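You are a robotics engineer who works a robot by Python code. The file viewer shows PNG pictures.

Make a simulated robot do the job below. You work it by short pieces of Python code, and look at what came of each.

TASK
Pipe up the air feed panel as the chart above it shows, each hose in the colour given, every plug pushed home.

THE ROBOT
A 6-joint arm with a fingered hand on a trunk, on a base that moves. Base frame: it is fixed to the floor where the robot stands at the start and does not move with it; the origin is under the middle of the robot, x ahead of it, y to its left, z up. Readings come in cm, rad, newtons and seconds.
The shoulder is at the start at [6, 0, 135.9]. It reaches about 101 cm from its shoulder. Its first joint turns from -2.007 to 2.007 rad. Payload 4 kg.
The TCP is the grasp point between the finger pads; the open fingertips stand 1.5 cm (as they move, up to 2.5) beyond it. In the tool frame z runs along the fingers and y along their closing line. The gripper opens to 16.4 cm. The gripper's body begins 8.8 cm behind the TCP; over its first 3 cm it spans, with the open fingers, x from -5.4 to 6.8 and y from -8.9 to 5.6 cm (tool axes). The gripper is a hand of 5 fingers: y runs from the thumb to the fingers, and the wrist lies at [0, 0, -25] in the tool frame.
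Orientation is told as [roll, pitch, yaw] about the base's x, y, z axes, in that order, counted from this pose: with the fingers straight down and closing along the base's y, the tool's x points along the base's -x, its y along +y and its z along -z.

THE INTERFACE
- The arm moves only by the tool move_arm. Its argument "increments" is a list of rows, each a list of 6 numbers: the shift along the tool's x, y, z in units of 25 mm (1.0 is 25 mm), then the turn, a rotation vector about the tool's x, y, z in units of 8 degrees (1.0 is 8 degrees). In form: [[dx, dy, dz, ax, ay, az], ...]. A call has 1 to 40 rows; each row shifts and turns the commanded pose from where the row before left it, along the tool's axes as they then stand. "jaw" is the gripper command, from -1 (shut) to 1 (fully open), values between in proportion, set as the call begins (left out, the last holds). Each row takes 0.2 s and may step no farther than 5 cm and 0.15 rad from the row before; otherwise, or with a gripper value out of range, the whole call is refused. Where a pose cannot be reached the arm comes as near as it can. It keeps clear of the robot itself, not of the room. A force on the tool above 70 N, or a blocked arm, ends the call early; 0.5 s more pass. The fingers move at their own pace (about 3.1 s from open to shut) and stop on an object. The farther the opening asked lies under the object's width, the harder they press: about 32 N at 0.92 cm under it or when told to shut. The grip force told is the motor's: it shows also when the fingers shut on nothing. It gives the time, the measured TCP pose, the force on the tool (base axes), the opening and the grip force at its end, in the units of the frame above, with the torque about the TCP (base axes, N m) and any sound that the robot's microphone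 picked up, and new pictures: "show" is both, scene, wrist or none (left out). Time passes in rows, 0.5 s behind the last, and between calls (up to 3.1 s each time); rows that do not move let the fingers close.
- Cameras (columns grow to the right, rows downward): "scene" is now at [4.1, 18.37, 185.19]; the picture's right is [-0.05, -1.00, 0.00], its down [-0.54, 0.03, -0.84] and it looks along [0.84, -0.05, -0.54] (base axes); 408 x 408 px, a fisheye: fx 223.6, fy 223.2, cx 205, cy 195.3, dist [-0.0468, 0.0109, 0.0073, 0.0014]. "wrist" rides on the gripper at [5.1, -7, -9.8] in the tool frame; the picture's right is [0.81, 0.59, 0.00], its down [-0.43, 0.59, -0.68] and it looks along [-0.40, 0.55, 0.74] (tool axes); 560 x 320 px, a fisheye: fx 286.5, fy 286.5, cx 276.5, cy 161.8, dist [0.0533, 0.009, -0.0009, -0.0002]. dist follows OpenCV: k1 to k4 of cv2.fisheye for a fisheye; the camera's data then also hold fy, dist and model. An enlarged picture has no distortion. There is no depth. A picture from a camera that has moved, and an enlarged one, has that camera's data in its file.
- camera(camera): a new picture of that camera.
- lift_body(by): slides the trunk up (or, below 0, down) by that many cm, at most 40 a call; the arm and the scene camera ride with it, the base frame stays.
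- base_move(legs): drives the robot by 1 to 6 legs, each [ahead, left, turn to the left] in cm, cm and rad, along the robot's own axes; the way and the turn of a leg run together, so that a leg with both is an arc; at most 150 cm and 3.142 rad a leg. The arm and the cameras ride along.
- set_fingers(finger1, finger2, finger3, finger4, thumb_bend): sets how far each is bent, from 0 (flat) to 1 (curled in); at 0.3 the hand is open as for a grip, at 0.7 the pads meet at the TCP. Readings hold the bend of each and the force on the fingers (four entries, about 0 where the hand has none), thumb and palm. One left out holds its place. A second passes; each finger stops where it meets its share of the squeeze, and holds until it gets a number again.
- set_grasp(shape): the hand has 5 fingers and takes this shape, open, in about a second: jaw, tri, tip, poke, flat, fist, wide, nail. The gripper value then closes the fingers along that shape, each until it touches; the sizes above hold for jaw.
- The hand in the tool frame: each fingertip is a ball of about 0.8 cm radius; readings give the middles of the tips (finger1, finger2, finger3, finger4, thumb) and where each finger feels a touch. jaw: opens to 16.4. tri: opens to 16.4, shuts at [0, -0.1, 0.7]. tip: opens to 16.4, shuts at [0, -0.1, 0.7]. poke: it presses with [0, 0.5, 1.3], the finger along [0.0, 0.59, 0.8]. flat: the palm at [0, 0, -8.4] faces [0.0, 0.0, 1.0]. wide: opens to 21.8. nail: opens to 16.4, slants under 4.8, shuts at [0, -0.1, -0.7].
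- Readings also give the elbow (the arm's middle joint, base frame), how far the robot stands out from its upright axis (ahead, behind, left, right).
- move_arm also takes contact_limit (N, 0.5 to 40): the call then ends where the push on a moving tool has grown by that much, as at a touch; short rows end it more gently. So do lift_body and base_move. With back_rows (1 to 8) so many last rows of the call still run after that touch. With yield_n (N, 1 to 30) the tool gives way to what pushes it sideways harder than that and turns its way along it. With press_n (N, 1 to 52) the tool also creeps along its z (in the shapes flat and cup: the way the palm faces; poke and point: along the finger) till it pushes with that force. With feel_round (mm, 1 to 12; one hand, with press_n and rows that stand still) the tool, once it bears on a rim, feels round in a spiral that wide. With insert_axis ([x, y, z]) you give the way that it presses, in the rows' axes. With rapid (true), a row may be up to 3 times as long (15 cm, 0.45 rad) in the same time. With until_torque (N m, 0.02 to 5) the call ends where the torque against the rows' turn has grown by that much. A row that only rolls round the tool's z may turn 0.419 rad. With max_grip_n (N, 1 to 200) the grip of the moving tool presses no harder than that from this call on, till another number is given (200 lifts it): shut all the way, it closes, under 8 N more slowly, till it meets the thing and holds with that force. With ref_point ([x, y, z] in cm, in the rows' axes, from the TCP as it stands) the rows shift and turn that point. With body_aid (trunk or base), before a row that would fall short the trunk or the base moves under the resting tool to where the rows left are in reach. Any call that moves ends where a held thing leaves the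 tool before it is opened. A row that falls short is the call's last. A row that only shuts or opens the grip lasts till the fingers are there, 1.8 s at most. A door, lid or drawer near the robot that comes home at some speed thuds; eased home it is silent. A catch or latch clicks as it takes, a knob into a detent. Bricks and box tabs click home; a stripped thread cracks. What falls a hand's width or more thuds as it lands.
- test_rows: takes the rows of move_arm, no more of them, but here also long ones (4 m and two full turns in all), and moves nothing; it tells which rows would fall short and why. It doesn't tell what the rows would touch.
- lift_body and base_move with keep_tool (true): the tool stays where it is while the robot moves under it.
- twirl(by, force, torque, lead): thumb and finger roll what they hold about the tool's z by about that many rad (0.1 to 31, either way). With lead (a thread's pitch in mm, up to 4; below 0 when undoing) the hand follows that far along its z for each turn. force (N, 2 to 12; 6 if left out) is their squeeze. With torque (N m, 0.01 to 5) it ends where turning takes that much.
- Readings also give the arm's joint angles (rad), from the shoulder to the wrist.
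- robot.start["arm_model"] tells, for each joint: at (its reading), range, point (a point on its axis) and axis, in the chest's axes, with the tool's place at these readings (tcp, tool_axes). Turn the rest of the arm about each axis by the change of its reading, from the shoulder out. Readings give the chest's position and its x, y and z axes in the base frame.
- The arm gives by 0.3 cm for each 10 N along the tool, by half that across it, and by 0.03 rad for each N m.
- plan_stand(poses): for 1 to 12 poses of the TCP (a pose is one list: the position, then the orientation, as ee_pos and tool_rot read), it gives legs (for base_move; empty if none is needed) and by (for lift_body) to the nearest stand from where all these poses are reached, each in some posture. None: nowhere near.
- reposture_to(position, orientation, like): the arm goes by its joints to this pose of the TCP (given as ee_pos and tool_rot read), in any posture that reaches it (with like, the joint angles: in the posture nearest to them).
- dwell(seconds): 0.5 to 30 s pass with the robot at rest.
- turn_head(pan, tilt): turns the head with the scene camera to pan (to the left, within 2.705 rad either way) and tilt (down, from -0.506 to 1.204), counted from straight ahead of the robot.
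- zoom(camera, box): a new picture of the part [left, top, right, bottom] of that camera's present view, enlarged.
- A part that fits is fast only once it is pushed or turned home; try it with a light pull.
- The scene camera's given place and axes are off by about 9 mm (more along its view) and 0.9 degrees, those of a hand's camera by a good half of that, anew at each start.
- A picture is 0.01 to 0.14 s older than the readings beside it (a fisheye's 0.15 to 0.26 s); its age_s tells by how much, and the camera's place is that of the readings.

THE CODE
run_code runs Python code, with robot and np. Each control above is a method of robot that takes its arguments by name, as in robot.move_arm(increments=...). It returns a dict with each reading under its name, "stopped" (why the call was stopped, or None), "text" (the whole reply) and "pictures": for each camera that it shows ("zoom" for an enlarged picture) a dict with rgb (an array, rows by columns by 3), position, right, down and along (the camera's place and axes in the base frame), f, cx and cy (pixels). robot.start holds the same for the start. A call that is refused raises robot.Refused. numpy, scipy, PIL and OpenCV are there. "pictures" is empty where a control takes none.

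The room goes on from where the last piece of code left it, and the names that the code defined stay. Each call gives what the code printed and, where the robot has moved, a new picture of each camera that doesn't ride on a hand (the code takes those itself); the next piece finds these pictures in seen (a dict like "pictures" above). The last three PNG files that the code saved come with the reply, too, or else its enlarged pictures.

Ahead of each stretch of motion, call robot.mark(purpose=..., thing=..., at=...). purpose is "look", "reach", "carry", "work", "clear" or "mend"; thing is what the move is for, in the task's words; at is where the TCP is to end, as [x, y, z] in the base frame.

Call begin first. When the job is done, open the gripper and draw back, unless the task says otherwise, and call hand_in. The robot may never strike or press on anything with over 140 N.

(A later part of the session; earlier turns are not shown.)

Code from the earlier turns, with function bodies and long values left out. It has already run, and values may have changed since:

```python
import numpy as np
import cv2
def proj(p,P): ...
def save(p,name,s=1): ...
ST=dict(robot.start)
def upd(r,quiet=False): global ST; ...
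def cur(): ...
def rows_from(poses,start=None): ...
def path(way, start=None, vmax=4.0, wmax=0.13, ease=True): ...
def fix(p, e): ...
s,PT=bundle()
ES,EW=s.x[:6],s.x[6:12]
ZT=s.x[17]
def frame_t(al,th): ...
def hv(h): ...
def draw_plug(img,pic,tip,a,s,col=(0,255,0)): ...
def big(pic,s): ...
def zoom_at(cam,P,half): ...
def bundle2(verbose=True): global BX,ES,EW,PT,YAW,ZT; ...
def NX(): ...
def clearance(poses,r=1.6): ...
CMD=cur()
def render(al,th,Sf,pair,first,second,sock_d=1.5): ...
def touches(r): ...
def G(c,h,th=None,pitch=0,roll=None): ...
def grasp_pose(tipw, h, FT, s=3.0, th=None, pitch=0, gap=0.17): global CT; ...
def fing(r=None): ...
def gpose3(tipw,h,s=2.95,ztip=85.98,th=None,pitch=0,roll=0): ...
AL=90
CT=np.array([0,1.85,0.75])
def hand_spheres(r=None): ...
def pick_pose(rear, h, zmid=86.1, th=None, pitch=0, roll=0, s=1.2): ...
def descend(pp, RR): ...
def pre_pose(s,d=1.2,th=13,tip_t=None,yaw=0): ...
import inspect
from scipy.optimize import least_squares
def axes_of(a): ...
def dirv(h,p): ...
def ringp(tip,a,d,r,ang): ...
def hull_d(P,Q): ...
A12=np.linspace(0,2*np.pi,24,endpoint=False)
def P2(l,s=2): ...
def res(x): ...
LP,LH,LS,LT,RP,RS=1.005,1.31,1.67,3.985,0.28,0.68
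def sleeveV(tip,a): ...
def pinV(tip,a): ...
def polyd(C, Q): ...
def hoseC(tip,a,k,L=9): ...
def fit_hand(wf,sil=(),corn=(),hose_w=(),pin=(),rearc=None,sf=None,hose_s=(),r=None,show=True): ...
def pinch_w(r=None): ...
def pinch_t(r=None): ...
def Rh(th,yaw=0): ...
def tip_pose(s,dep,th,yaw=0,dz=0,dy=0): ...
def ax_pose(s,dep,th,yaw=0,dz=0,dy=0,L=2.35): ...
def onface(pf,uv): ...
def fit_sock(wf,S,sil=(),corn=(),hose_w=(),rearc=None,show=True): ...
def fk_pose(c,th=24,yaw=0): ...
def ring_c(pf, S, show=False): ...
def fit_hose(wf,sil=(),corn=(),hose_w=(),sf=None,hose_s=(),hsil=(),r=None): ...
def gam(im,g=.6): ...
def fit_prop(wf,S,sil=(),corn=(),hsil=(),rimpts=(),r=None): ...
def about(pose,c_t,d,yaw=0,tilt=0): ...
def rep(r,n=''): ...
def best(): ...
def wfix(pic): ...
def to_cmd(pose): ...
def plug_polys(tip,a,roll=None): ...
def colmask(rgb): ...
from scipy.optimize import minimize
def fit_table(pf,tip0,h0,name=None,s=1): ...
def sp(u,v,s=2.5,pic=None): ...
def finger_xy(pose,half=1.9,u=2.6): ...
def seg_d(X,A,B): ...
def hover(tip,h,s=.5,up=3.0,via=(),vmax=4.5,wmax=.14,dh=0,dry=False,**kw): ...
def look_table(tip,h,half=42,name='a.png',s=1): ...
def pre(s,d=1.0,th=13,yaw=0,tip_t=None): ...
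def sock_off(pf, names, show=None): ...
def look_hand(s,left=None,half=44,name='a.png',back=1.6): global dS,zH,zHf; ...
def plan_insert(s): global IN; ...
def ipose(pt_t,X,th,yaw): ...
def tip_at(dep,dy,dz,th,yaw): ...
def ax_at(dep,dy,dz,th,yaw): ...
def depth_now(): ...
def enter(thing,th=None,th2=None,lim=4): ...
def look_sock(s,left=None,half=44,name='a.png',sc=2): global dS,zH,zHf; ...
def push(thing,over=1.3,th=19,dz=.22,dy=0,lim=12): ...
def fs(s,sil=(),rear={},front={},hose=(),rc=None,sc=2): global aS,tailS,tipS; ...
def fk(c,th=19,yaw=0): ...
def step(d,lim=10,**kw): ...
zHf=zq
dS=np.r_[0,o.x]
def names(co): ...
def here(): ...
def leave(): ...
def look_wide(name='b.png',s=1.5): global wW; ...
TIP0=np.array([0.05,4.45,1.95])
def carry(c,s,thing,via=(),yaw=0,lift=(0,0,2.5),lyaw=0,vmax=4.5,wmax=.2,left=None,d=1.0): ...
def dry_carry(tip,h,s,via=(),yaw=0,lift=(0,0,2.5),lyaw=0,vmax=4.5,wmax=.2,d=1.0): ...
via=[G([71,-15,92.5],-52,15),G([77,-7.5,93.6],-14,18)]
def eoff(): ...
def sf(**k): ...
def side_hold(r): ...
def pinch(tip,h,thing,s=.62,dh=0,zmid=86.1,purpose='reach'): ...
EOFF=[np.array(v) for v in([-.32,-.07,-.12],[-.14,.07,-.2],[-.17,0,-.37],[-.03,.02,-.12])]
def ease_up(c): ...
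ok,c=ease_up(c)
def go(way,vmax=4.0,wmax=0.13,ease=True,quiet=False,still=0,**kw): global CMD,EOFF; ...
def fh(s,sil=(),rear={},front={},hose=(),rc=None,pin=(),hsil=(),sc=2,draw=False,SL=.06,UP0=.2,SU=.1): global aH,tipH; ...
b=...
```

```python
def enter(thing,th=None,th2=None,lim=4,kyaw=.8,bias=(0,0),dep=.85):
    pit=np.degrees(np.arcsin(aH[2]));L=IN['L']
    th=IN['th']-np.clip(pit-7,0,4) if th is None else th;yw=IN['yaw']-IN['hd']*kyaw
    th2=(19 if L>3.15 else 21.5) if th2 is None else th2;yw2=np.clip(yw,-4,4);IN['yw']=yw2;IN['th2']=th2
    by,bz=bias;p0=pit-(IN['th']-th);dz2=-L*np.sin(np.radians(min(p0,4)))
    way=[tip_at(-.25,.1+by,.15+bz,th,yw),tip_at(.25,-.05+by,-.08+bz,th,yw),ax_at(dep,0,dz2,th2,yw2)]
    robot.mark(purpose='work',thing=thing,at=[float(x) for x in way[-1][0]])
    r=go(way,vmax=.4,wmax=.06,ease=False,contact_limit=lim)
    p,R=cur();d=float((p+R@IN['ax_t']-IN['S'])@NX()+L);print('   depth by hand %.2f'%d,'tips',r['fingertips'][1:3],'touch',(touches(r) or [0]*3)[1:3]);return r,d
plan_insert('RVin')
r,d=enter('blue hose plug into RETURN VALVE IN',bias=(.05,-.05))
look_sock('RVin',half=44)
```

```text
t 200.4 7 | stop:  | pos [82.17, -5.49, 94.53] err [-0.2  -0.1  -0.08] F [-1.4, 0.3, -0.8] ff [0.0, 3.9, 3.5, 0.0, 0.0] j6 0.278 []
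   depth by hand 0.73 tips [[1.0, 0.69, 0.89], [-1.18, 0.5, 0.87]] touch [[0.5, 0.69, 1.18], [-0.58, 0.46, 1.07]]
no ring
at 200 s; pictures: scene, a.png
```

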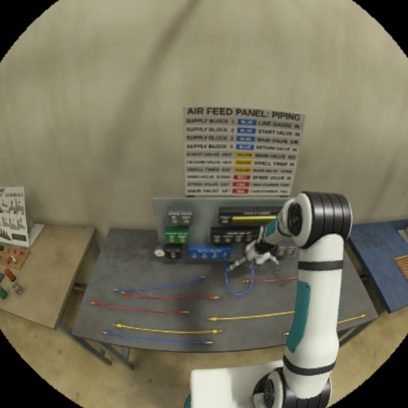

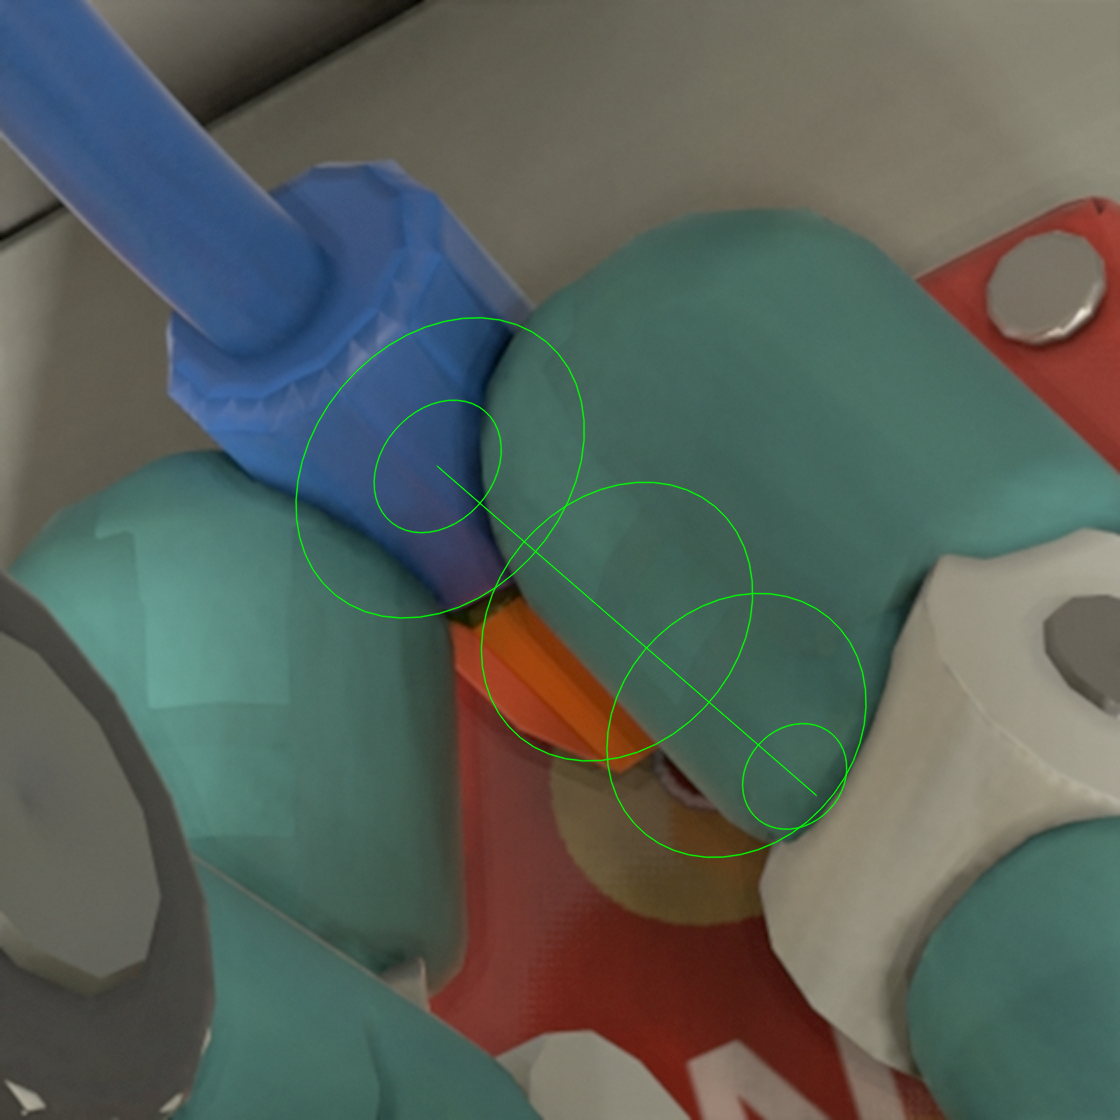

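```python
def ring(s,pts,sc=2):
    global dS
    X=np.array([onface(zHf,q)-PT[s] for q in P2(pts,sc)])[:,1:]
    o=least_squares(lambda x:np.r_[(np.hypot(*(X-x).T)-.94)/.01,x/.3],[0,0]);dS=np.r_[0,o.x];print('ring',np.round(o.x,2),'max %.1f'%np.abs(o.fun).max())
ring('RVin',[(551,790),(563,850),(600,897),(660,921),(720,925),(760,917)])
A=dict(sil=[(270,192),(318,166),(392,161),(440,195),(530,310),(175,312),(167,345),(168,393),(220,447)],rear={1:(478,632)},front={2:(508,725),1:(615,768)},hose=[(50,55),(140,160),(225,255)],rc=(255,285))
b=fh('RVin',**A,hsil=[(655,750),(460,672)],draw=True)
o=fs('RVin',**A)
```

```text
ring [-0.08  0.07] max 1.2
tip-socket [ 0.14 -0.04 -0.09] head -0.4 pitch 6.8 roll 0.84 sd [0.09 0.04 0.05 0.47 0.93] rms 1.23 max 3.6 pinch 2.92 lat -0.03 up 0.57 (0.37)
depth 0.05 dy 0.02 dz -0.06 head -1.2 pitch 6.4 sd [0.074 0.031 0.043 0.575 1.038] rms 1.30
tail rel [-3.91  0.1  -0.5 ]
at 200 s; pictures: b.png
```

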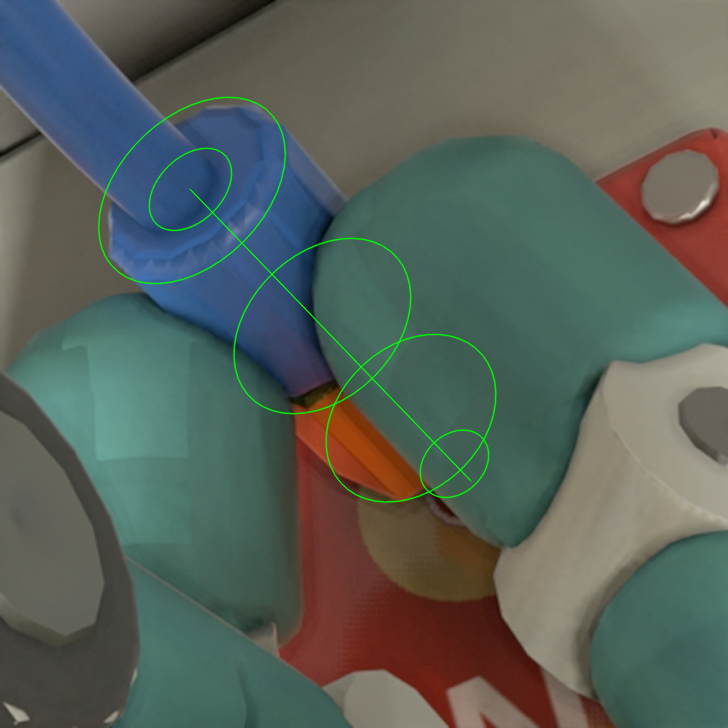

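```python
FK=pinch_t()
r=go([about(CMD,FK,[.15,0,.14]),about(CMD,FK,[.7,0,.22],tilt=1)],vmax=.4,ease=False,contact_limit=3.5,still=1);print(r['fingertips'][1:3],touches(r),pinch_w()-PT['RVin'])
def sock_off(pf,names):
    # offset of the sockets on the face plane, from the visible parts of their brass rings
    from scipy.ndimage import map_coordinates
    g=cv2.GaussianBlur(pf['rgb'],(0,0),.8).astype(np.float32);pts=[];l,u=axes_of(NX());rr=np.linspace(.62,1.3,69)
    for n in names:
        S=PT[n]
        for an in np.linspace(0,2*np.pi,90,endpoint=False):
            dv=np.cos(an)*l+np.sin(an)*u;uv=proj(pf,S+rr[:,None]*dv)
            if uv.min()<2 or uv[:,0].max()>g.shape[1]-3 or uv[:,1].max()>g.shape[0]-3: continue
            c=np.stack([map_coordinates(g[...,k],uv.T[::-1],order=1) for k in range(3)],1);ch=c/(c.sum(1,keepdims=True)+3)
            br=(ch[:,0]>.385)&(ch[:,0]<.57)&(ch[:,1]>.29)&(ch[:,1]<.41)&(ch[:,2]<.265)&(ch[:,0]>ch[:,1]+.03)
            j=[k for k in np.where(br[:-1]&~br[1:])[0] if 6<=k<=60 and br[k-6:k].all() and not br[k+1:k+8].any()]
            if len(j)!=1: continue
            j=j[0];a_,b_=c[j-5],c[j+7]
            if np.linalg.norm(ch[j-5]-ch[j+7])<.07: continue
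            w=((c[j-5:j+8]-b_)@(a_-b_))/((a_-b_)@(a_-b_)+1e-6);k=np.argmax(w<.5)
            if k==0: continue
            r_=rr[j-5+k-1]+.01*(w[k-1]-.5)/(w[k-1]-w[k]+1e-9);pts.append([r_*np.cos(an),r_*np.sin(an)])
    if len(pts)<6: print('   no ring');return np.zeros(3),0
    pts=np.array(pts);gr=np.mgrid[-.35:.351:.01,-.35:.351:.01].reshape(2,-1).T
    sc=np.exp(-((np.linalg.norm(pts[None]-gr[:,None],axis=2)-.94)/.02)**2).sum(1)-(gr**2).sum(1)*20
    o=least_squares(lambda x:np.r_[(np.hypot(*(pts-x).T)-.94)/.012,x/.15],gr[sc.argmax()],loss='cauchy')
    inl=np.abs(o.fun[:-2])<2.5;print('   ring off',np.round(o.x,3),'pts',inl.sum(),'/',len(pts))
    return o.x[0]*l+o.x[1]*u,int(inl.sum())
look_sock('RVin',half=44)
```

```text
t 201.7 3 | stop: stopped in row 3: the held thing left the tool; the commanded pose is  | pos [82.78, -5.42, 94.62] err [0. 0. 0.] F [0.2, 0.0, 0.2] ff [0.0, 0.0, 0.1, 0.1, 0.1] j6 0.321 []
[[0.6, 0.71, 0.9], [-0.66, 0.33, 0.79]] None [-2.307  0.03   0.273]
   no ring
at 202 s; pictures: scene, a.png
```

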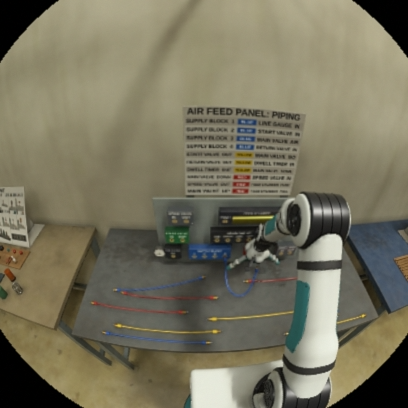

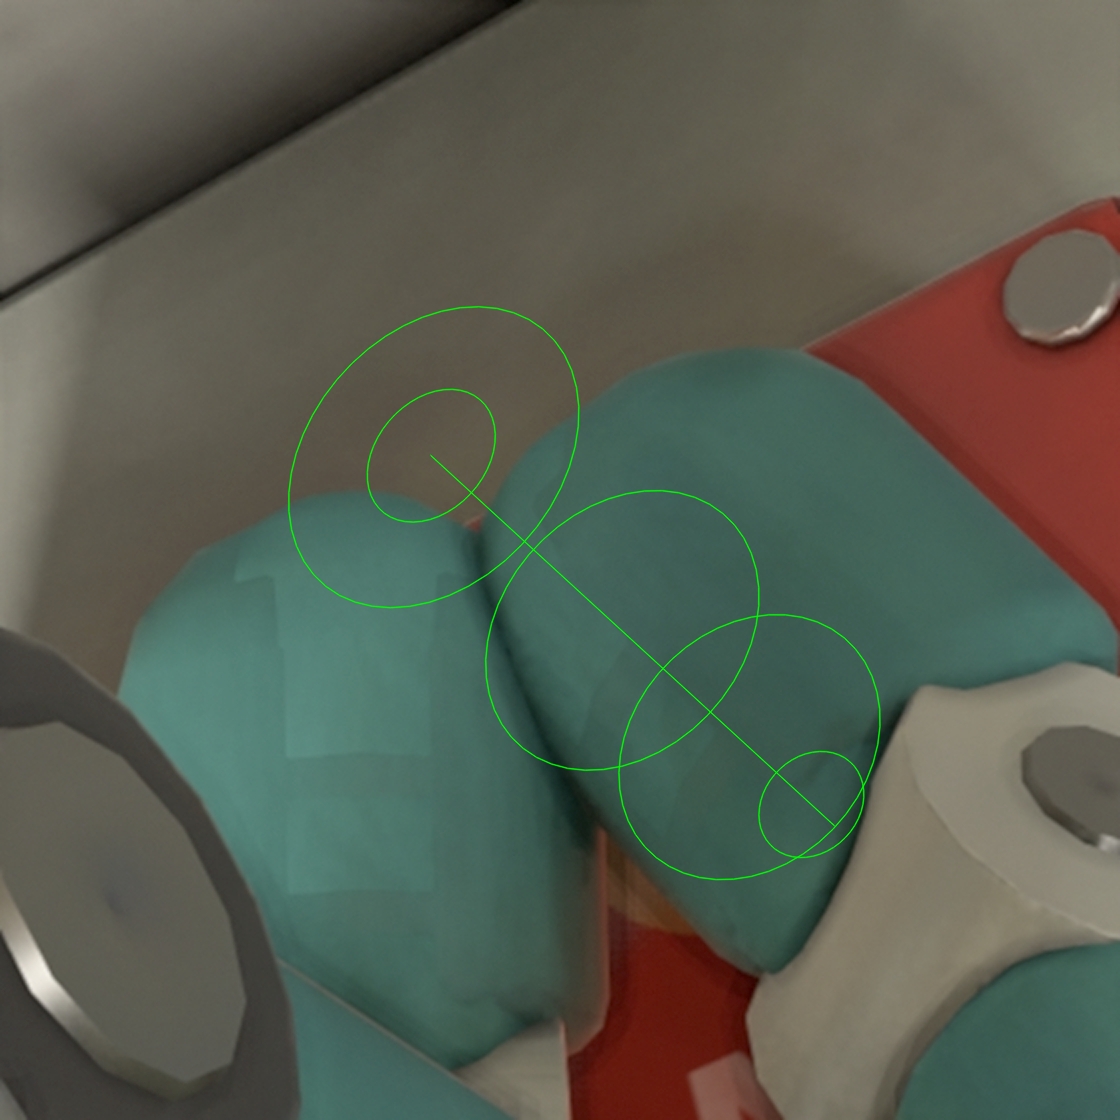

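```python
look_wide('a.png',2)
zs=zoom_at('scene',np.array([76,-5,86.]),40);zsf=fix(zs,ES);save(zs,'b.png',2.5)
```

```text
at 202 s; pictures: a.png, b.png
```

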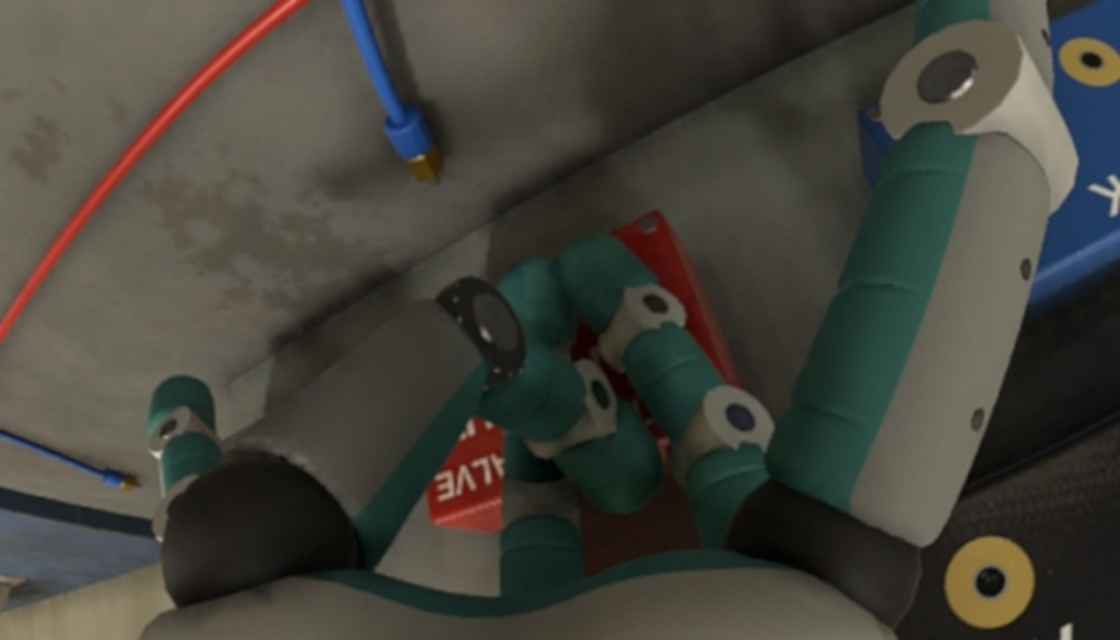

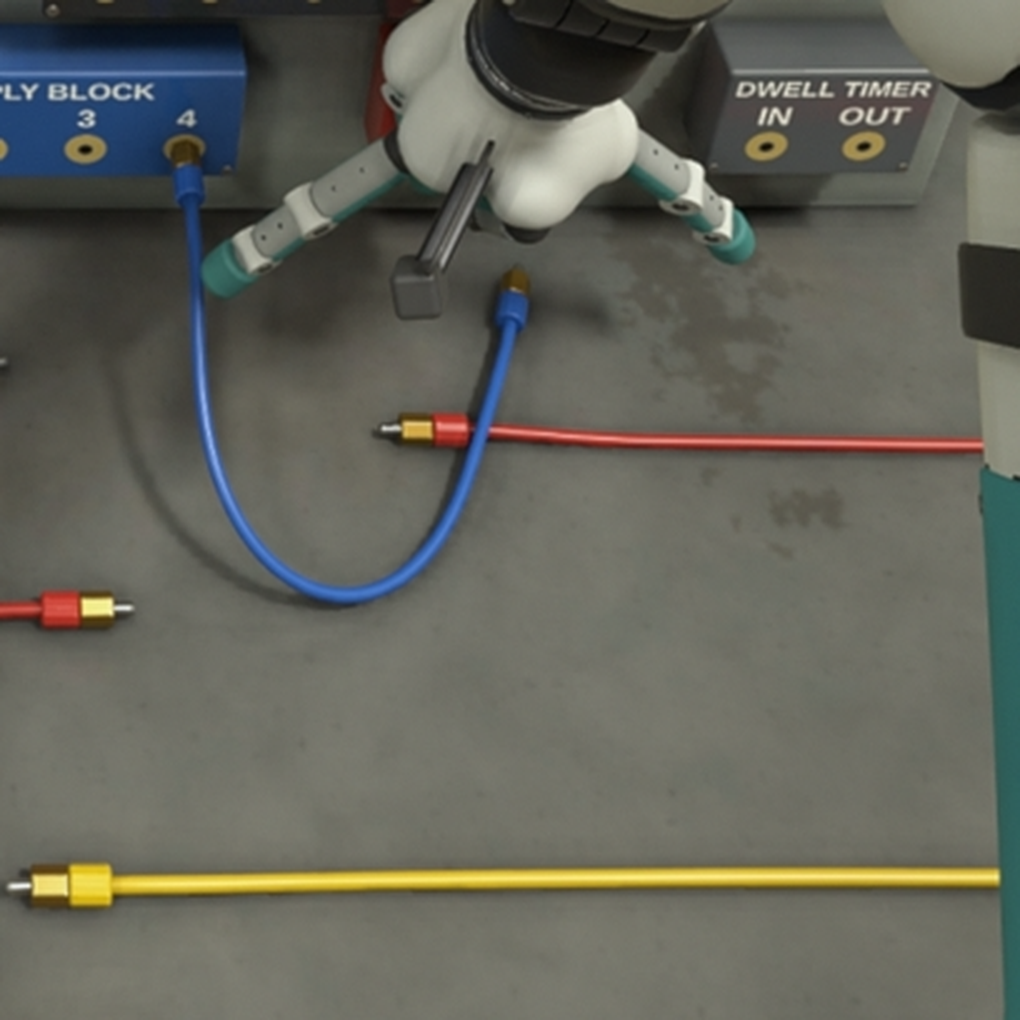

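```python
tA=sp(517,262);hA=np.degrees(np.arctan2(*(tA-sp(505,345))[1::-1]));print(tA,hA)
z=zoom_at('wrist',tA-2*hv(hA),30);tB,hB=fit_table(wfix(z),tA,hA,'b.png')
hover(tB,hB,via=[(here()[0]+[-2,0,0],here()[1])],up=2.5,dry=True)
print(clearance([pick_pose(tB-LT*hv(hB),hB,zmid=86.1,s=.5)],(3.0,11.7)))
```

```text
[ 85.461 -10.331  85.754] -20.657876872349437
table plug [ 85.57 -10.55] h -19.9 fill 0.94
5 rows {'table': (2.59, 'f2', 4), 'panel': (3.36, 'f2', 4), 'blocks': (-0.04, 'f2', 4), 'barrel': (5.33, 'wrist', 4)}
every row is in reach
fingertips at the last pose, as now bent (base frame): [[80.8, 3.1, 89.1], [81.6, -8.5, 88.2], [80.8, -9.6, 88.2], [73.2, -17.9, 89.1], [82.2, -9.3, 93.4]]
{'table': (0.15, 'f2', 0), 'panel': (3.52, 'f2', 0), 'blocks': (0.15, 'f2', 0), 'barrel': (5.72, 'wrist', 0)}
at 202 s; pictures: scene, b.png
```

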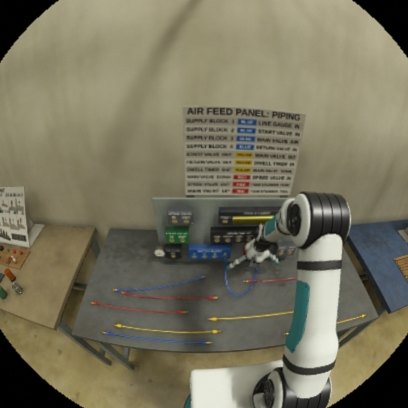

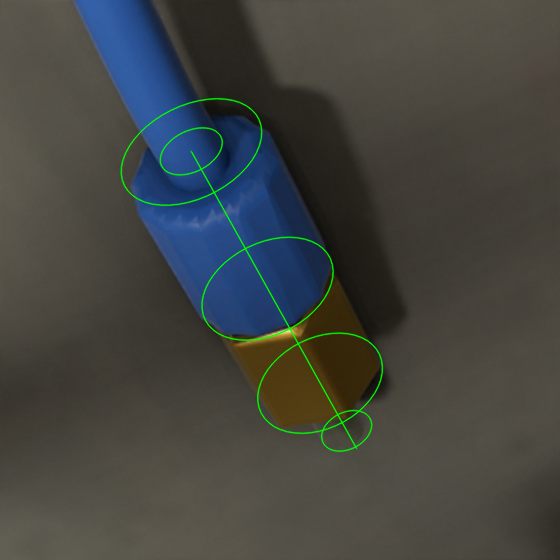

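```python
def fit_table(pf,tip0,h0,name=None,s=1,pit=False,coarse=True):
    global PIT
    M,teal=colmask(pf['rgb']);Hh,Ww=M.shape;ok=~cv2.dilate(teal.astype(np.uint8),np.ones((5,5))).astype(bool)
    def un(x):
        pt=x[3]*20 if pit else 0;a=dirv(x[2]*20,pt);return np.array([x[0],x[1],ZT+(LP if pt<0 else LT)*a[2]]),a
    def mask(x):
        m=np.zeros((Hh*2,Ww*2),np.uint8)
        for V in plug_polys(*un(x)):
            cv2.fillConvexPoly(m,cv2.convexHull(np.round(((proj(pf,V)+.5)*2-.5)*16).astype(np.int32)),255,cv2.LINE_8,4)
        return cv2.resize(m,(Ww,Hh),interpolation=cv2.INTER_AREA)/255.
    x=np.array([tip0[0],tip0[1],h0/20]+([-.1] if pit else []));ppc=pf['f']/np.linalg.norm(pf['position']-tip0)
    for sg,st in(((.4,.3),) if coarse else ())+((.03,.08),(.02,.04)):
        Wt=cv2.GaussianBlur(((2*M-1)*ok).astype(np.float32),(0,0),max(sg*ppc,.5))
        if sg>.1: Wt=Wt+.5
        f=lambda x:-(mask(x)*Wt).sum()/ppc**2+(5*x[3]**2 if pit and sg>.1 else 0)
        x=minimize(f,x,method='Nelder-Mead',options=dict(initial_simplex=np.vstack([x,x+st*np.eye(len(x))]),xatol=.004,fatol=1e-3,maxfev=250)).x
    tip,a=un(x);m=mask(x);q=(m*M*ok).sum()/max((m*ok).sum(),1);PIT=x[3]*20 if pit else 0
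    if name: im=big(pf,s);draw_plug(im,pf,tip,a,s);save(im,name)
    print('   table plug',np.round(tip,2),'h %.1f pitch %.1f fill %.2f'%(x[2]*20,PIT,q));return tip,x[2]*20
tB,hB=fit_table(wfix(z),tB,hB,'b.png',pit=True)
zs=zoom_at('scene',tB-2*hv(hB),10);zsf=fix(zs,ES);im=big(zs,2);draw_plug(im,zsf,tB,dirv(hB,PIT),2);save(im[200:620,200:620],'a.png',1.5)
for dh in(0,8,12): print(clearance([about(pick_pose(tB-LT*hv(hB),hB,zmid=86.1,s=.45),CT,[0,0,0],dh)],(2.9,11.7)))
```

```text
table plug [ 85.43 -10.53  85.62] h -22.0 pitch -7.8 fill 0.95
{'table': (0.12, 'f2', 0), 'panel': (3.66, 'f2', 0), 'blocks': (0.28, 'f2', 0), 'barrel': (5.75, 'wrist', 0)}
{'table': (0.12, 'f2', 0), 'panel': (4.03, 'f2', 0), 'blocks': (0.65, 'f2', 0), 'barrel': (6.06, 'wrist', 0)}
{'table': (0.12, 'f2', 0), 'panel': (4.23, 'f2', 0), 'blocks': (0.85, 'f2', 0), 'barrel': (6.12, 'wrist', 0)}
at 202 s; pictures: b.png, a.png
```

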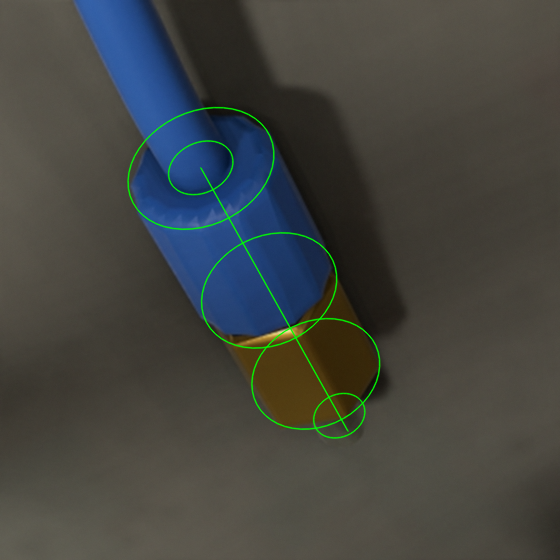

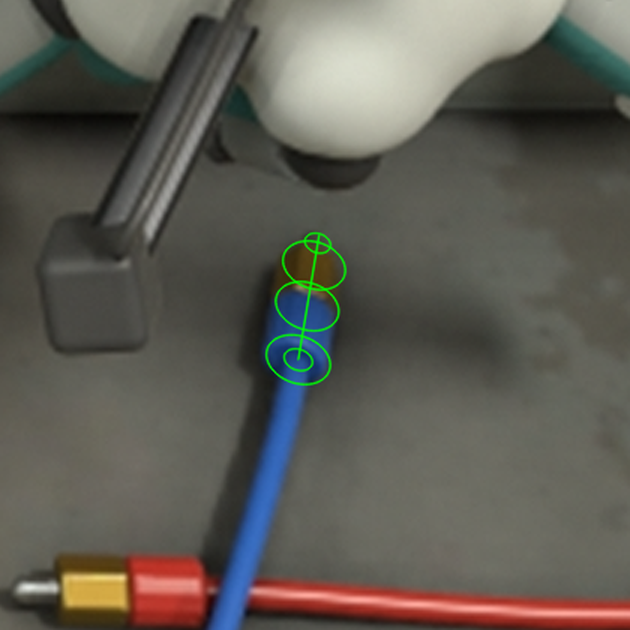

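```python
robot.mark(purpose='mend',thing='blue hose plug that fell',at=[float(x) for x in tB-3.5*hv(hB)])
r=hover(tB-.8*hv(hB),hB,via=[(here()[0]+[-1.8,-.5,-1.5],here()[1])],up=2.2,dh=8,vmax=3.5)
OPEN=.596;sf(finger2=OPEN,finger3=OPEN)
z=zoom_at('wrist',tB-2.3*hv(hB),40);tB,hB=fit_table(wfix(z),tB,hB,'b.png',pit=True)
SQ=.705
def pinch(tip,h,thing,s=.5,dh=0,zmid=86.14,purpose='reach',back=0):
    pose=about(pick_pose(tip-LT*hv(h),h,zmid=zmid,s=s),CT,[0,0,0],dh)
    robot.mark(purpose=purpose,thing=thing,at=[float(x) for x in pose[0]])
    c=to_cmd(pose);way=[c] if np.linalg.norm((c[0]-CMD[0])[:2])<.9 else [(c[0]+[0,0,1.4]-back*hv(h),c[1]),c]
    r=go(way,vmax=1.5,ease=True)
    dz=pose[0][2]-(.7*cur()[0][2]+.3*(CMD[0]+eoff())[2])
    if dz>.15 or dz<-.2: c=(c[0]+[0,0,dz],c[1]);r=go([c],vmax=1,ease=False)
    r=sf(finger2=SQ,finger3=SQ);print('   tips',r['fingertips'][1:3],'touch',(touches(r) or [0]*3)[1:3]);ok=side_hold(r)
    if r['wrist_force'][2]>7.5 or (not ok and r['wrist_force'][2]>3): ok,c=ease_up(c)
    return ok,c
ok,c=pinch(tB,hB,'blue hose plug that fell',s=.45,dh=8,zmid=86.2,purpose='mend',back=.4)
def look_grip(name='a.png'):
    global TIP0,AX0
    p,R=cur();a0=R@frame_t(AL,13)[:,0];h0=np.degrees(np.arctan2(a0[1],a0[0]));t0=pinch_w()+3.3*hv(h0);t0[2]=ZT
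    z=zoom_at('wrist',t0-2.4*hv(h0),40);zf=fix(z,EW);zf['position']=zf['position']+[0,0,(ZT+.2)-pinch_w()[2]]
    t1,h1=fit_table(zf,t0,h0,name,1.5,coarse=False);L=(t1-pinch_w())[:2]@hv(h1)[:2];print('   pinch to tip %.2f, yaw in hand %.1f'%(L,h1-h0));return L,h1-h0
L0,y0=look_grip()
```

```text
4 rows {'table': (2.29, 'f2', 3), 'panel': (3.79, 'f3', 0), 'blocks': (0.39, 'f3', 0), 'barrel': (5.81, 'wrist', 0)}
t 203.7 4 | stop:  | pos [79.74, -8.43, 88.83] err [0.19 0.01 0.32] F [-0.1, 0.6, -0.8] ff [0.1, 0.0, 0.0, 0.0, 0.0] j6 0.36 []
t 204.9 fingers | stop:  | pos [79.6, -8.34, 88.71] err [0.05 0.1  0.2 ] F [-0.3, -0.3, 0.5] ff [0.0, 0.0, 0.1, 0.1, 0.1] j6 0.36 []
   table plug [ 85.27 -10.32  85.94] h -18.8 pitch 2.7 fill 0.88
t 206.0 3 | stop:  | pos [79.84, -8.8, 86.46] err [-0.02  0.08  0.2 ] F [0.2, -0.3, 0.4] ff [0.0, 0.2, 0.2, 0.1, 0.1] j6 0.337 []
t 207.3 fingers | stop:  | pos [80.07, -8.91, 86.74] err [ 0.21 -0.03  0.48] F [2.0, -1.6, 7.8] ff [0.0, 12.7, 9.7, 0.0, 0.0] j6 0.333 []
   tips [[1.26, 1.48, 1.24], [-1.22, 1.28, 1.1]] touch [[1.09, 1.24, 1.61], [-0.9, 1.28, 1.38]]
t 208.0 1 | stop:  | pos [79.94, -8.85, 86.77] err [0.08 0.03 0.21] F [1.0, -1.5, 3.0] ff [0.0, 10.2, 8.4, 0.0, 0.0] j6 0.333 []
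   tips [[1.33, 1.27, 1.15], [-1.09, 1.34, 1.13]] touch [[0.94, 1.12, 1.4], [-0.58, 1.29, 1.2]]
   table plug [ 85.01 -10.31  85.75] h -18.2 pitch 0.0 fill 0.91
   pinch to tip 3.77, yaw in hand -7.7
at 208 s; pictures: scene, b.png, a.png
```

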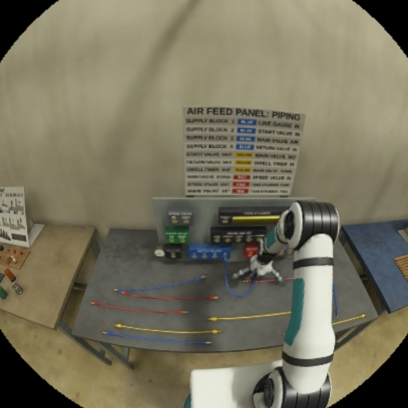

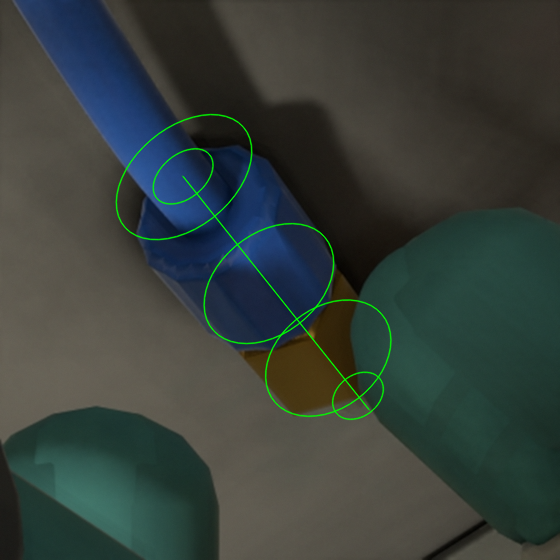

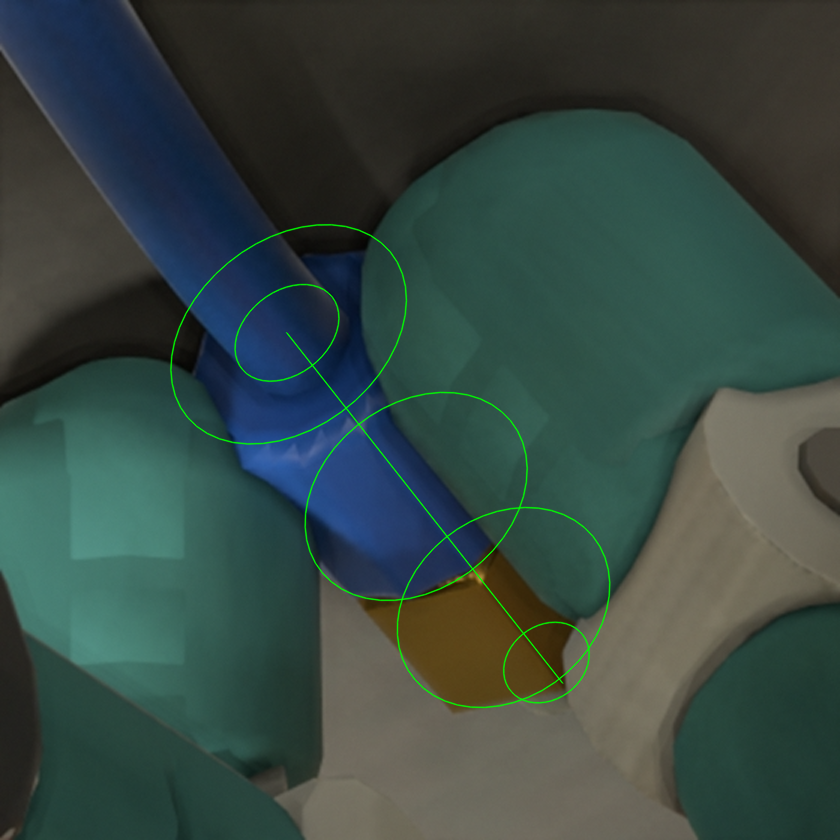

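```python
def fit_table(pf,tip0,h0,name=None,s=1,pit=True,coarse=True):
    global PIT
    M,teal=colmask(pf['rgb']);Hh,Ww=M.shape;ok=~cv2.dilate(teal.astype(np.uint8),np.ones((5,5))).astype(bool)
    def un(x):
        pt=x[3]*20 if len(x)>3 else 0;a=dirv(x[2]*20,pt);return np.array([x[0],x[1],ZT+(LP if pt<0 else LT)*a[2]]),a
    def mask(x):
        m=np.zeros((Hh*2,Ww*2),np.uint8)
        for V in plug_polys(*un(x)):
            cv2.fillConvexPoly(m,cv2.convexHull(np.round(((proj(pf,V)+.5)*2-.5)*16).astype(np.int32)),255,cv2.LINE_8,4)
        return cv2.resize(m,(Ww,Hh),interpolation=cv2.INTER_AREA)/255.
    x=np.array([tip0[0],tip0[1],h0/20]);ppc=pf['f']/np.linalg.norm(pf['position']-tip0)
    def opt(x,sg,st):
        Wt=cv2.GaussianBlur(((2*M-1)*ok).astype(np.float32),(0,0),max(sg*ppc,.5))+(.5 if sg>.1 else 0)
        f=lambda x:-(mask(x)*Wt).sum()/ppc**2+((.1*x[3]**2+2*max(x[3],0)) if len(x)>3 else 0)
        o=minimize(f,x,method='Nelder-Mead',options=dict(initial_simplex=np.vstack([x,x+st*np.eye(len(x))]),xatol=.004,fatol=1e-3,maxfev=250));return o.x,o.fun
    if coarse: x,_=opt(x,.4,.3)
    x,f0=opt(x,.03,.1)
    if pit:
        c=[opt(np.r_[x[:2]+d*hv(x[2]*20)[:2],x[2],pt],.02,.08) for d,pt in((0,-.05),(.1,-.4),(.15,-.7))];x,f0=min(c,key=lambda t:t[1]);x,f0=opt(x,.02,.04)
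    tip,a=un(x);m=mask(x);q=(m*M*ok).sum()/max((m*ok).sum(),1);PIT=x[3]*20 if pit else 0
    if name: im=big(pf,s);draw_plug(im,pf,tip,a,s);save(im,name)
    print('   table plug',np.round(tip,2),'h %.1f pitch %.1f fill %.2f'%(x[2]*20,PIT,q));return tip,x[2]*20
t_,h_=fit_table(wfix(z),tB,hB)
sf(finger2=.605,finger3=.605)
z=zoom_at('wrist',t_-2.6*hv(h_),40);tB,hB=fit_table(wfix(z),t_-.3*hv(h_),h_,'b.png',coarse=False)
```

```text
table plug [ 85.29 -10.39  85.75] h -19.7 pitch -0.1 fill 0.89
t 209.2 fingers | stop:  | pos [79.87, -8.95, 86.66] err [ 0.01 -0.07  0.1 ] F [0.1, -0.3, 0.1] ff [0.1, 0.0, 0.0, 0.0, 0.1] j6 0.333 []
   table plug [ 85.4  -10.32  85.75] h -17.1 pitch -0.1 fill 0.90
at 209 s; pictures: scene, b.png
```

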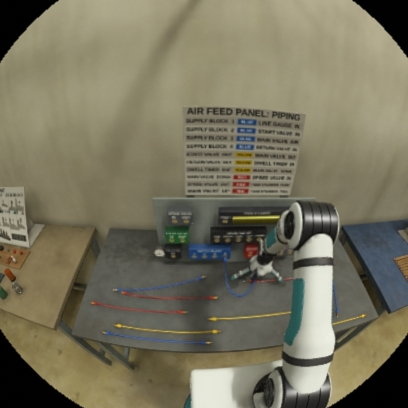

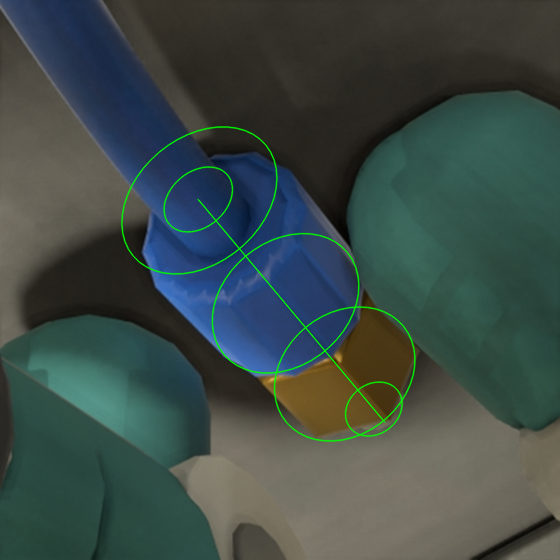

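```python
def fit_table(pf,tip0,h0,name=None,s=1,pit=True,coarse=True):
    global PIT
    M,teal=colmask(pf['rgb']);Hh,Ww=M.shape;ok=~cv2.dilate(teal.astype(np.uint8),np.ones((5,5))).astype(bool)
    def un(x):
        pt=x[3]*20 if len(x)>3 else 0;a=dirv(x[2]*20,pt);return np.array([x[0],x[1],ZT+(LP if pt<0 else LT)*a[2]]),a
    def mask(x,L):
        m=np.zeros((Hh*2,Ww*2),np.uint8);t,a=un(x);sl,hx,_=plug_polys(t,a)
        for V in(sl,hx,np.vstack([ringp(t,a,d,.3,A12) for d in(LT,LT+L)])):
            cv2.fillConvexPoly(m,cv2.convexHull(np.round(((proj(pf,V)+.5)*2-.5)*16).astype(np.int32)),255,cv2.LINE_8,4)
        return cv2.resize(m,(Ww,Hh),interpolation=cv2.INTER_AREA)/255.
    x=np.array([tip0[0],tip0[1],h0/20]);ppc=pf['f']/np.linalg.norm(pf['position']-tip0);yy,xx=np.mgrid[:Hh,:Ww]
    def opt(x,sg,st,roi=1):
        Wt=(cv2.GaussianBlur(((2*M-1)*ok).astype(np.float32),(0,0),max(sg*ppc,.5))+(.5 if sg>.1 else 0))*roi;L=2 if sg>.1 else 4.5
        f=lambda x:-(mask(x,L)*Wt).sum()/ppc**2+((.05*x[3]**2+2*max(x[3],0)) if len(x)>3 else 0)
        o=minimize(f,x,method='Nelder-Mead',options=dict(initial_simplex=np.vstack([x,x+st*np.eye(len(x))]),xatol=.004,fatol=1e-3,maxfev=250));return o.x,o.fun
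    if coarse: x,_=opt(x,.4,.3)
    t,a=un(x);c0=proj(pf,t-2.5*a);roi=np.hypot(xx-c0[0],yy-c0[1])<np.linalg.norm(proj(pf,t-(LT+1.7)*a)-c0)
    x,f0=opt(x,.03,.1,roi)
    if pit:
        c=[opt(np.r_[x[:2]+d*hv(x[2]*20)[:2],x[2],pt],.02,.08,roi) for d,pt in((0,-.05),(.1,-.5))];x,f0=min(c,key=lambda t:t[1]);x,f0=opt(x,.02,.04,roi)
    tip,a=un(x);m=mask(x,1);q=(m*M*ok).sum()/max((m*ok).sum(),1);PIT=x[3]*20 if pit else 0
    if name: im=big(pf,s);draw_plug(im,pf,tip,a,s);save(im,name)
    print('   table plug',np.round(tip,2),'h %.1f pitch %.1f fill %.2f'%(x[2]*20,PIT,q));return tip,x[2]*20
tB,hB=fit_table(wfix(z),tB,hB,'b.png',coarse=False)
pose=about(pick_pose(tB-LT*hv(hB),hB,zmid=86.2,s=.5),CT,[0,0,0],6);print(pose[0]-best()[0],clearance([pose],(2.7,11.7)))
```

```text
table plug [ 85.3  -10.29  85.62] h -19.3 pitch -7.8 fill 0.95
[ 0.196  0.216 -0.199] {'table': (0.18, 'f2', 0), 'panel': (4.37, 'f2', 0), 'blocks': (0.98, 'f2', 0), 'barrel': (6.19, 'wrist', 0)}
at 209 s; pictures: b.png
```

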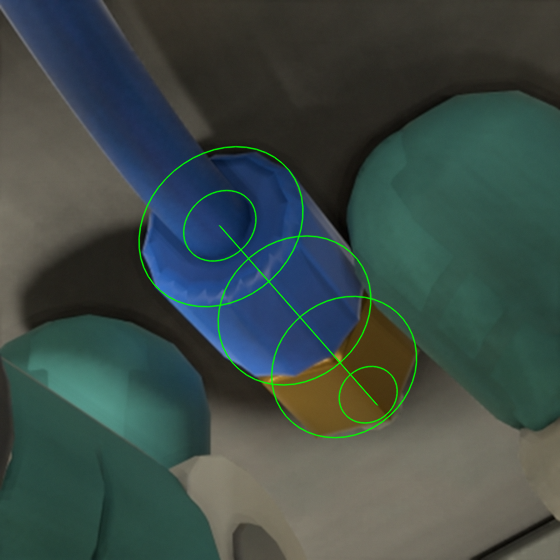

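```python
def look_grip(name='a.png'):
    p,R=cur();a0=R@frame_t(AL,13)[:,0];h0=np.degrees(np.arctan2(a0[1],a0[0]));t0=pinch_w()+3.3*hv(h0);t0[2]=ZT
    z=zoom_at('wrist',t0-2.4*hv(h0),40);zf=wfix(z)
    t1,h1=fit_table(zf,t0,h0,name,1,coarse=False);pw=pinch_w()+best()[0]-cur()[0];L=(t1-pw)[:2]@hv(h1)[:2];print('   pinch to tip %.2f, yaw in hand %.1f'%(L,h1-h0));return L,h1-h0
def carry(c,s,thing,via=(),yaw=0,lift=(0,0,2.3),lyaw=0,vmax=4.5,wmax=.2,left=None,d=.7,th=14,L=3.3,pit=3,hy=0):
    global TIP0
    ar=np.radians(13-pit);TIP0=np.array([0,1.12,1.33])+L*np.array([np.sin(np.radians(hy)),np.cos(ar),np.sin(ar)])
    pe=to_cmd(pre(s,d,th,yaw))
    robot.mark(purpose='carry',thing=thing,at=[float(x) for x in pe[0]])
    way=[about(c,CT,lift,lyaw)]+[to_cmd(v) for v in via]+[pe]
    r=go(way,vmax=vmax,wmax=wmax,rapid=True,still=1);print('   tips',r['fingertips'][1:3],'touch',(touches(r) or [0]*3)[1:3])
    look_hand(s,left);return r
ok,c=pinch(tB,hB,'blue hose plug that fell',s=.8,dh=6,zmid=86.33,purpose='mend')
L0,y0=look_grip('b.png')
if ok and L0<3.65:
    pe=pre('RVin',1.6,16,4)
    r=carry(c,'RVin','blue hose plug to RETURN VALVE IN',[(pe[0]+[-.3,-.3,-1.5],pe[1])],yaw=5,lift=(-1.0,.5,2.3),lyaw=4,th=17,L=L0,pit=-3,hy=-5,d=.75,vmax=4)
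```

```text
t 210.1 2 | stop:  | pos [80.29, -8.79, 86.6] err [-0.02  0.02  0.16] F [0.1, 1.0, 0.4] ff [0.0, 0.0, 0.0, 0.0, 0.1] j6 0.344 []
t 211.3 fingers | stop:  | pos [80.32, -8.89, 86.76] err [ 0.01 -0.08  0.32] F [1.4, -0.3, 6.6] ff [0.0, 8.9, 8.7, 0.1, 0.1] j6 0.342 []
   tips [[1.23, 1.32, 1.28], [-1.17, 1.16, 1.07]] touch [[0.71, 1.32, 1.24], [-0.65, 1.19, 1.2]]
   table plug [ 84.86 -10.    85.74] h -16.8 pitch -1.1 fill 0.97
   pinch to tip 3.20, yaw in hand -3.8
t 212.6 5 | stop:  | pos [80.6, -5.33, 94.48] err [0.15 0.14 0.02] F [-0.1, -0.1, 0.2] ff [0.0, 7.3, 7.6, 0.0, 0.1] j6 0.361 []
   tips [[1.23, 1.32, 1.28], [-1.17, 1.16, 1.07]] touch [[0.69, 1.22, 1.42], [-0.58, 1.25, 1.29]]
   ring off [-0.145 -0.129] pts 32 / 36
at 213 s; pictures: scene, b.png, a.png
```

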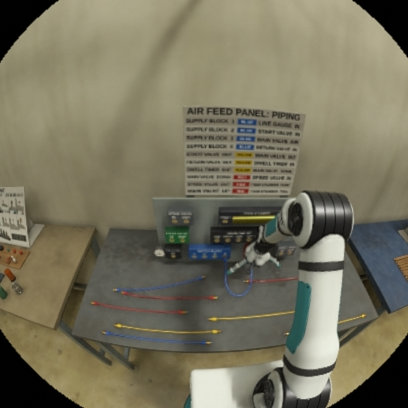

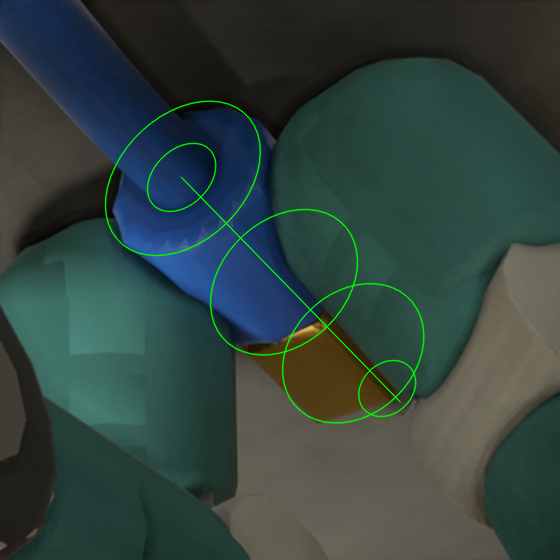

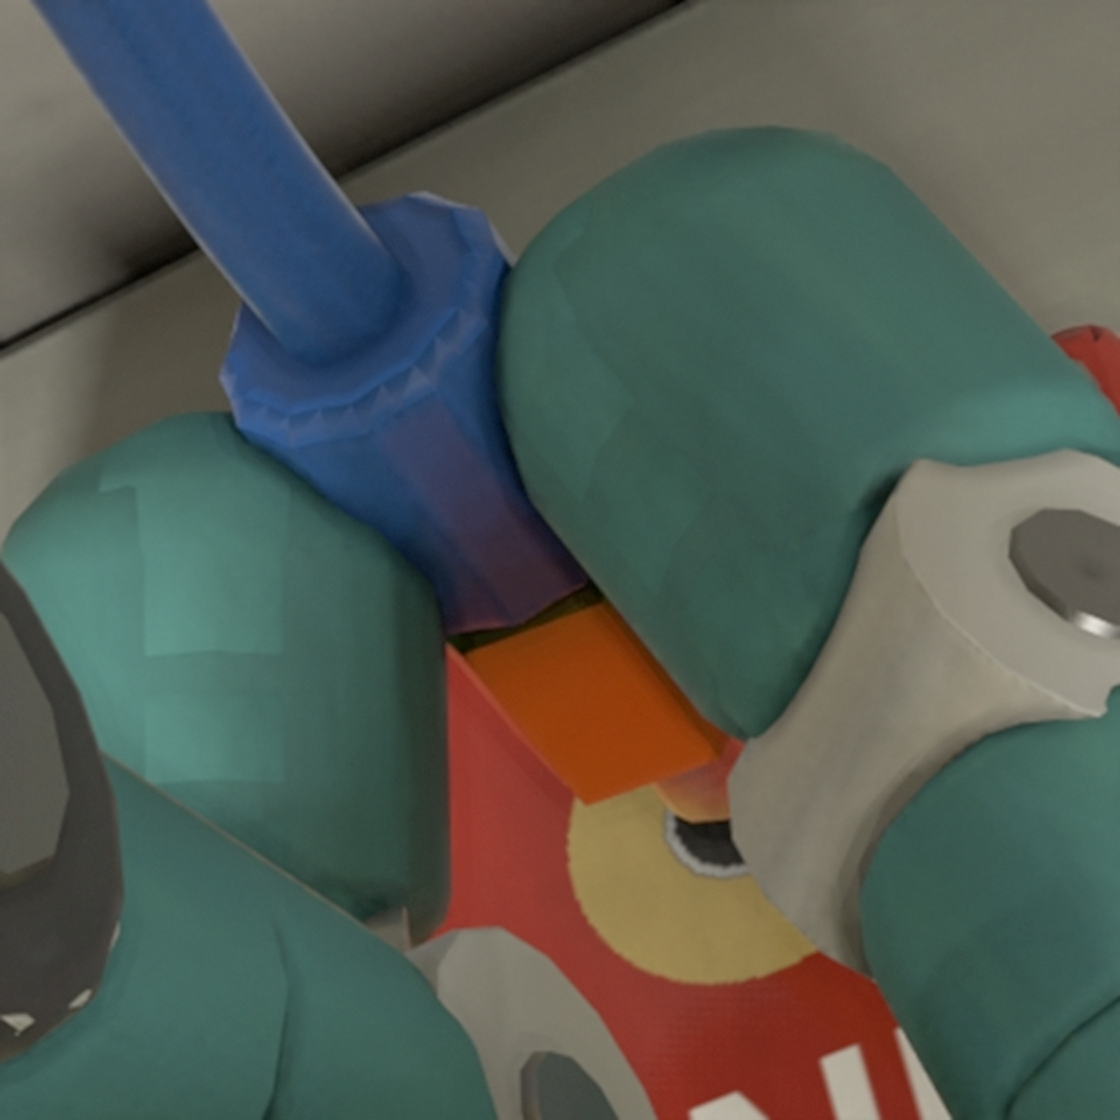

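```python
ring('RVin',[(572,810),(568,860),(590,920),(645,968),(715,985),(780,973),(812,955)])
b=fh('RVin',sil=[(358,208),(418,192),(478,207),(512,262),(242,303),(220,377),(237,425)],rear={1:(467,655),0:(607,602)},front={1:(588,805),0:(720,757)},pin=[(657,785),(672,808),(695,822),(728,820)],hose=[(134,20),(263,200)],rc=(340,300))
print(np.round(b.fun,1))
```

```text
ring [-0.13 -0.11] max 1.7
tip-socket [-0.63  0.19  0.24] head -1.3 pitch 8.5 roll 1.10 sd [0.07 0.03 0.04 0.51 0.8 ] rms 0.48 max 1.1 pinch 3.10 lat 0.03 up 0.32 (0.30)
[-0.4  0.3  0.6 -1.  -0.3 -0.2 -0.2 -1.1 -0.3  0.3  0.7 -0.1 -0.  -0.7 -0.   0.8  0.1  0.5  0.1  0.5  0.5  0.1 -0.4  0.6  0.2  0.1 -0. ]
at 213 s; pictures: none, as the robot has not moved
```

```python
def enter(thing,dth=0,dyaw=0,lim=7,bias=(0,0),dep=.9,th2=None):
    th=IN['th']+dth;yw=IN['yaw']+dyaw;by,bz=bias;pit=np.arcsin(aH[2])+np.radians(dth);hd=np.radians(IN['hd']+dyaw)
    by+=.25*hd;bz+=.25*pit;d0=depth_now()
    way=([tip_at(-.22,.06+by,.10+bz,th,yw)] if d0<-.3 else [])+[tip_at(.25,-.02+by,-.01+bz,th,yw),tip_at(dep,by+.3*hd,bz+.35*pit,th,yw)]
    th2=(19 if IN['L']>3.25 else 20.5) if th2 is None else th2
    way.append(about(way[-1],pinch_t()+[0,-.25,0],[0,0,0],np.clip(yw,-2.5,2.5)-yw,max(th2-th,0)))
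    robot.mark(purpose='work',thing=thing,at=[float(x) for x in way[-1][0]])
    r=go(way,vmax=.4,wmax=.07,ease=False,contact_limit=lim)
    d=float((pinch_w()-IN['S'])@NX()+IN['L']);print('   depth by pinch %.2f'%d,'tips',r['fingertips'][1:3],'touch',(touches(r) or [0]*3)[1:3]);return r,d
plan_insert('RVin')
r,d=enter('blue hose plug into RETURN VALVE IN')
look_sock('RVin',half=44,sc=1.5)
```

```text
t 214.3 6 | stop:  | pos [82.01, -5.46, 94.53] err [-0.02  0.18  0.14] F [-3.8, 1.1, 0.2] ff [0.0, 7.2, 7.6, 0.0, 0.0] j6 0.489 []
   depth by pinch 0.38 tips [[1.23, 1.09, 1.07], [-1.03, 0.77, 1.0]] touch [[0.67, 0.9, 1.38], [-0.38, 0.79, 1.06]]
   ring off [0.059 0.023] pts 27 / 28
at 214 s; pictures: scene, a.png
```

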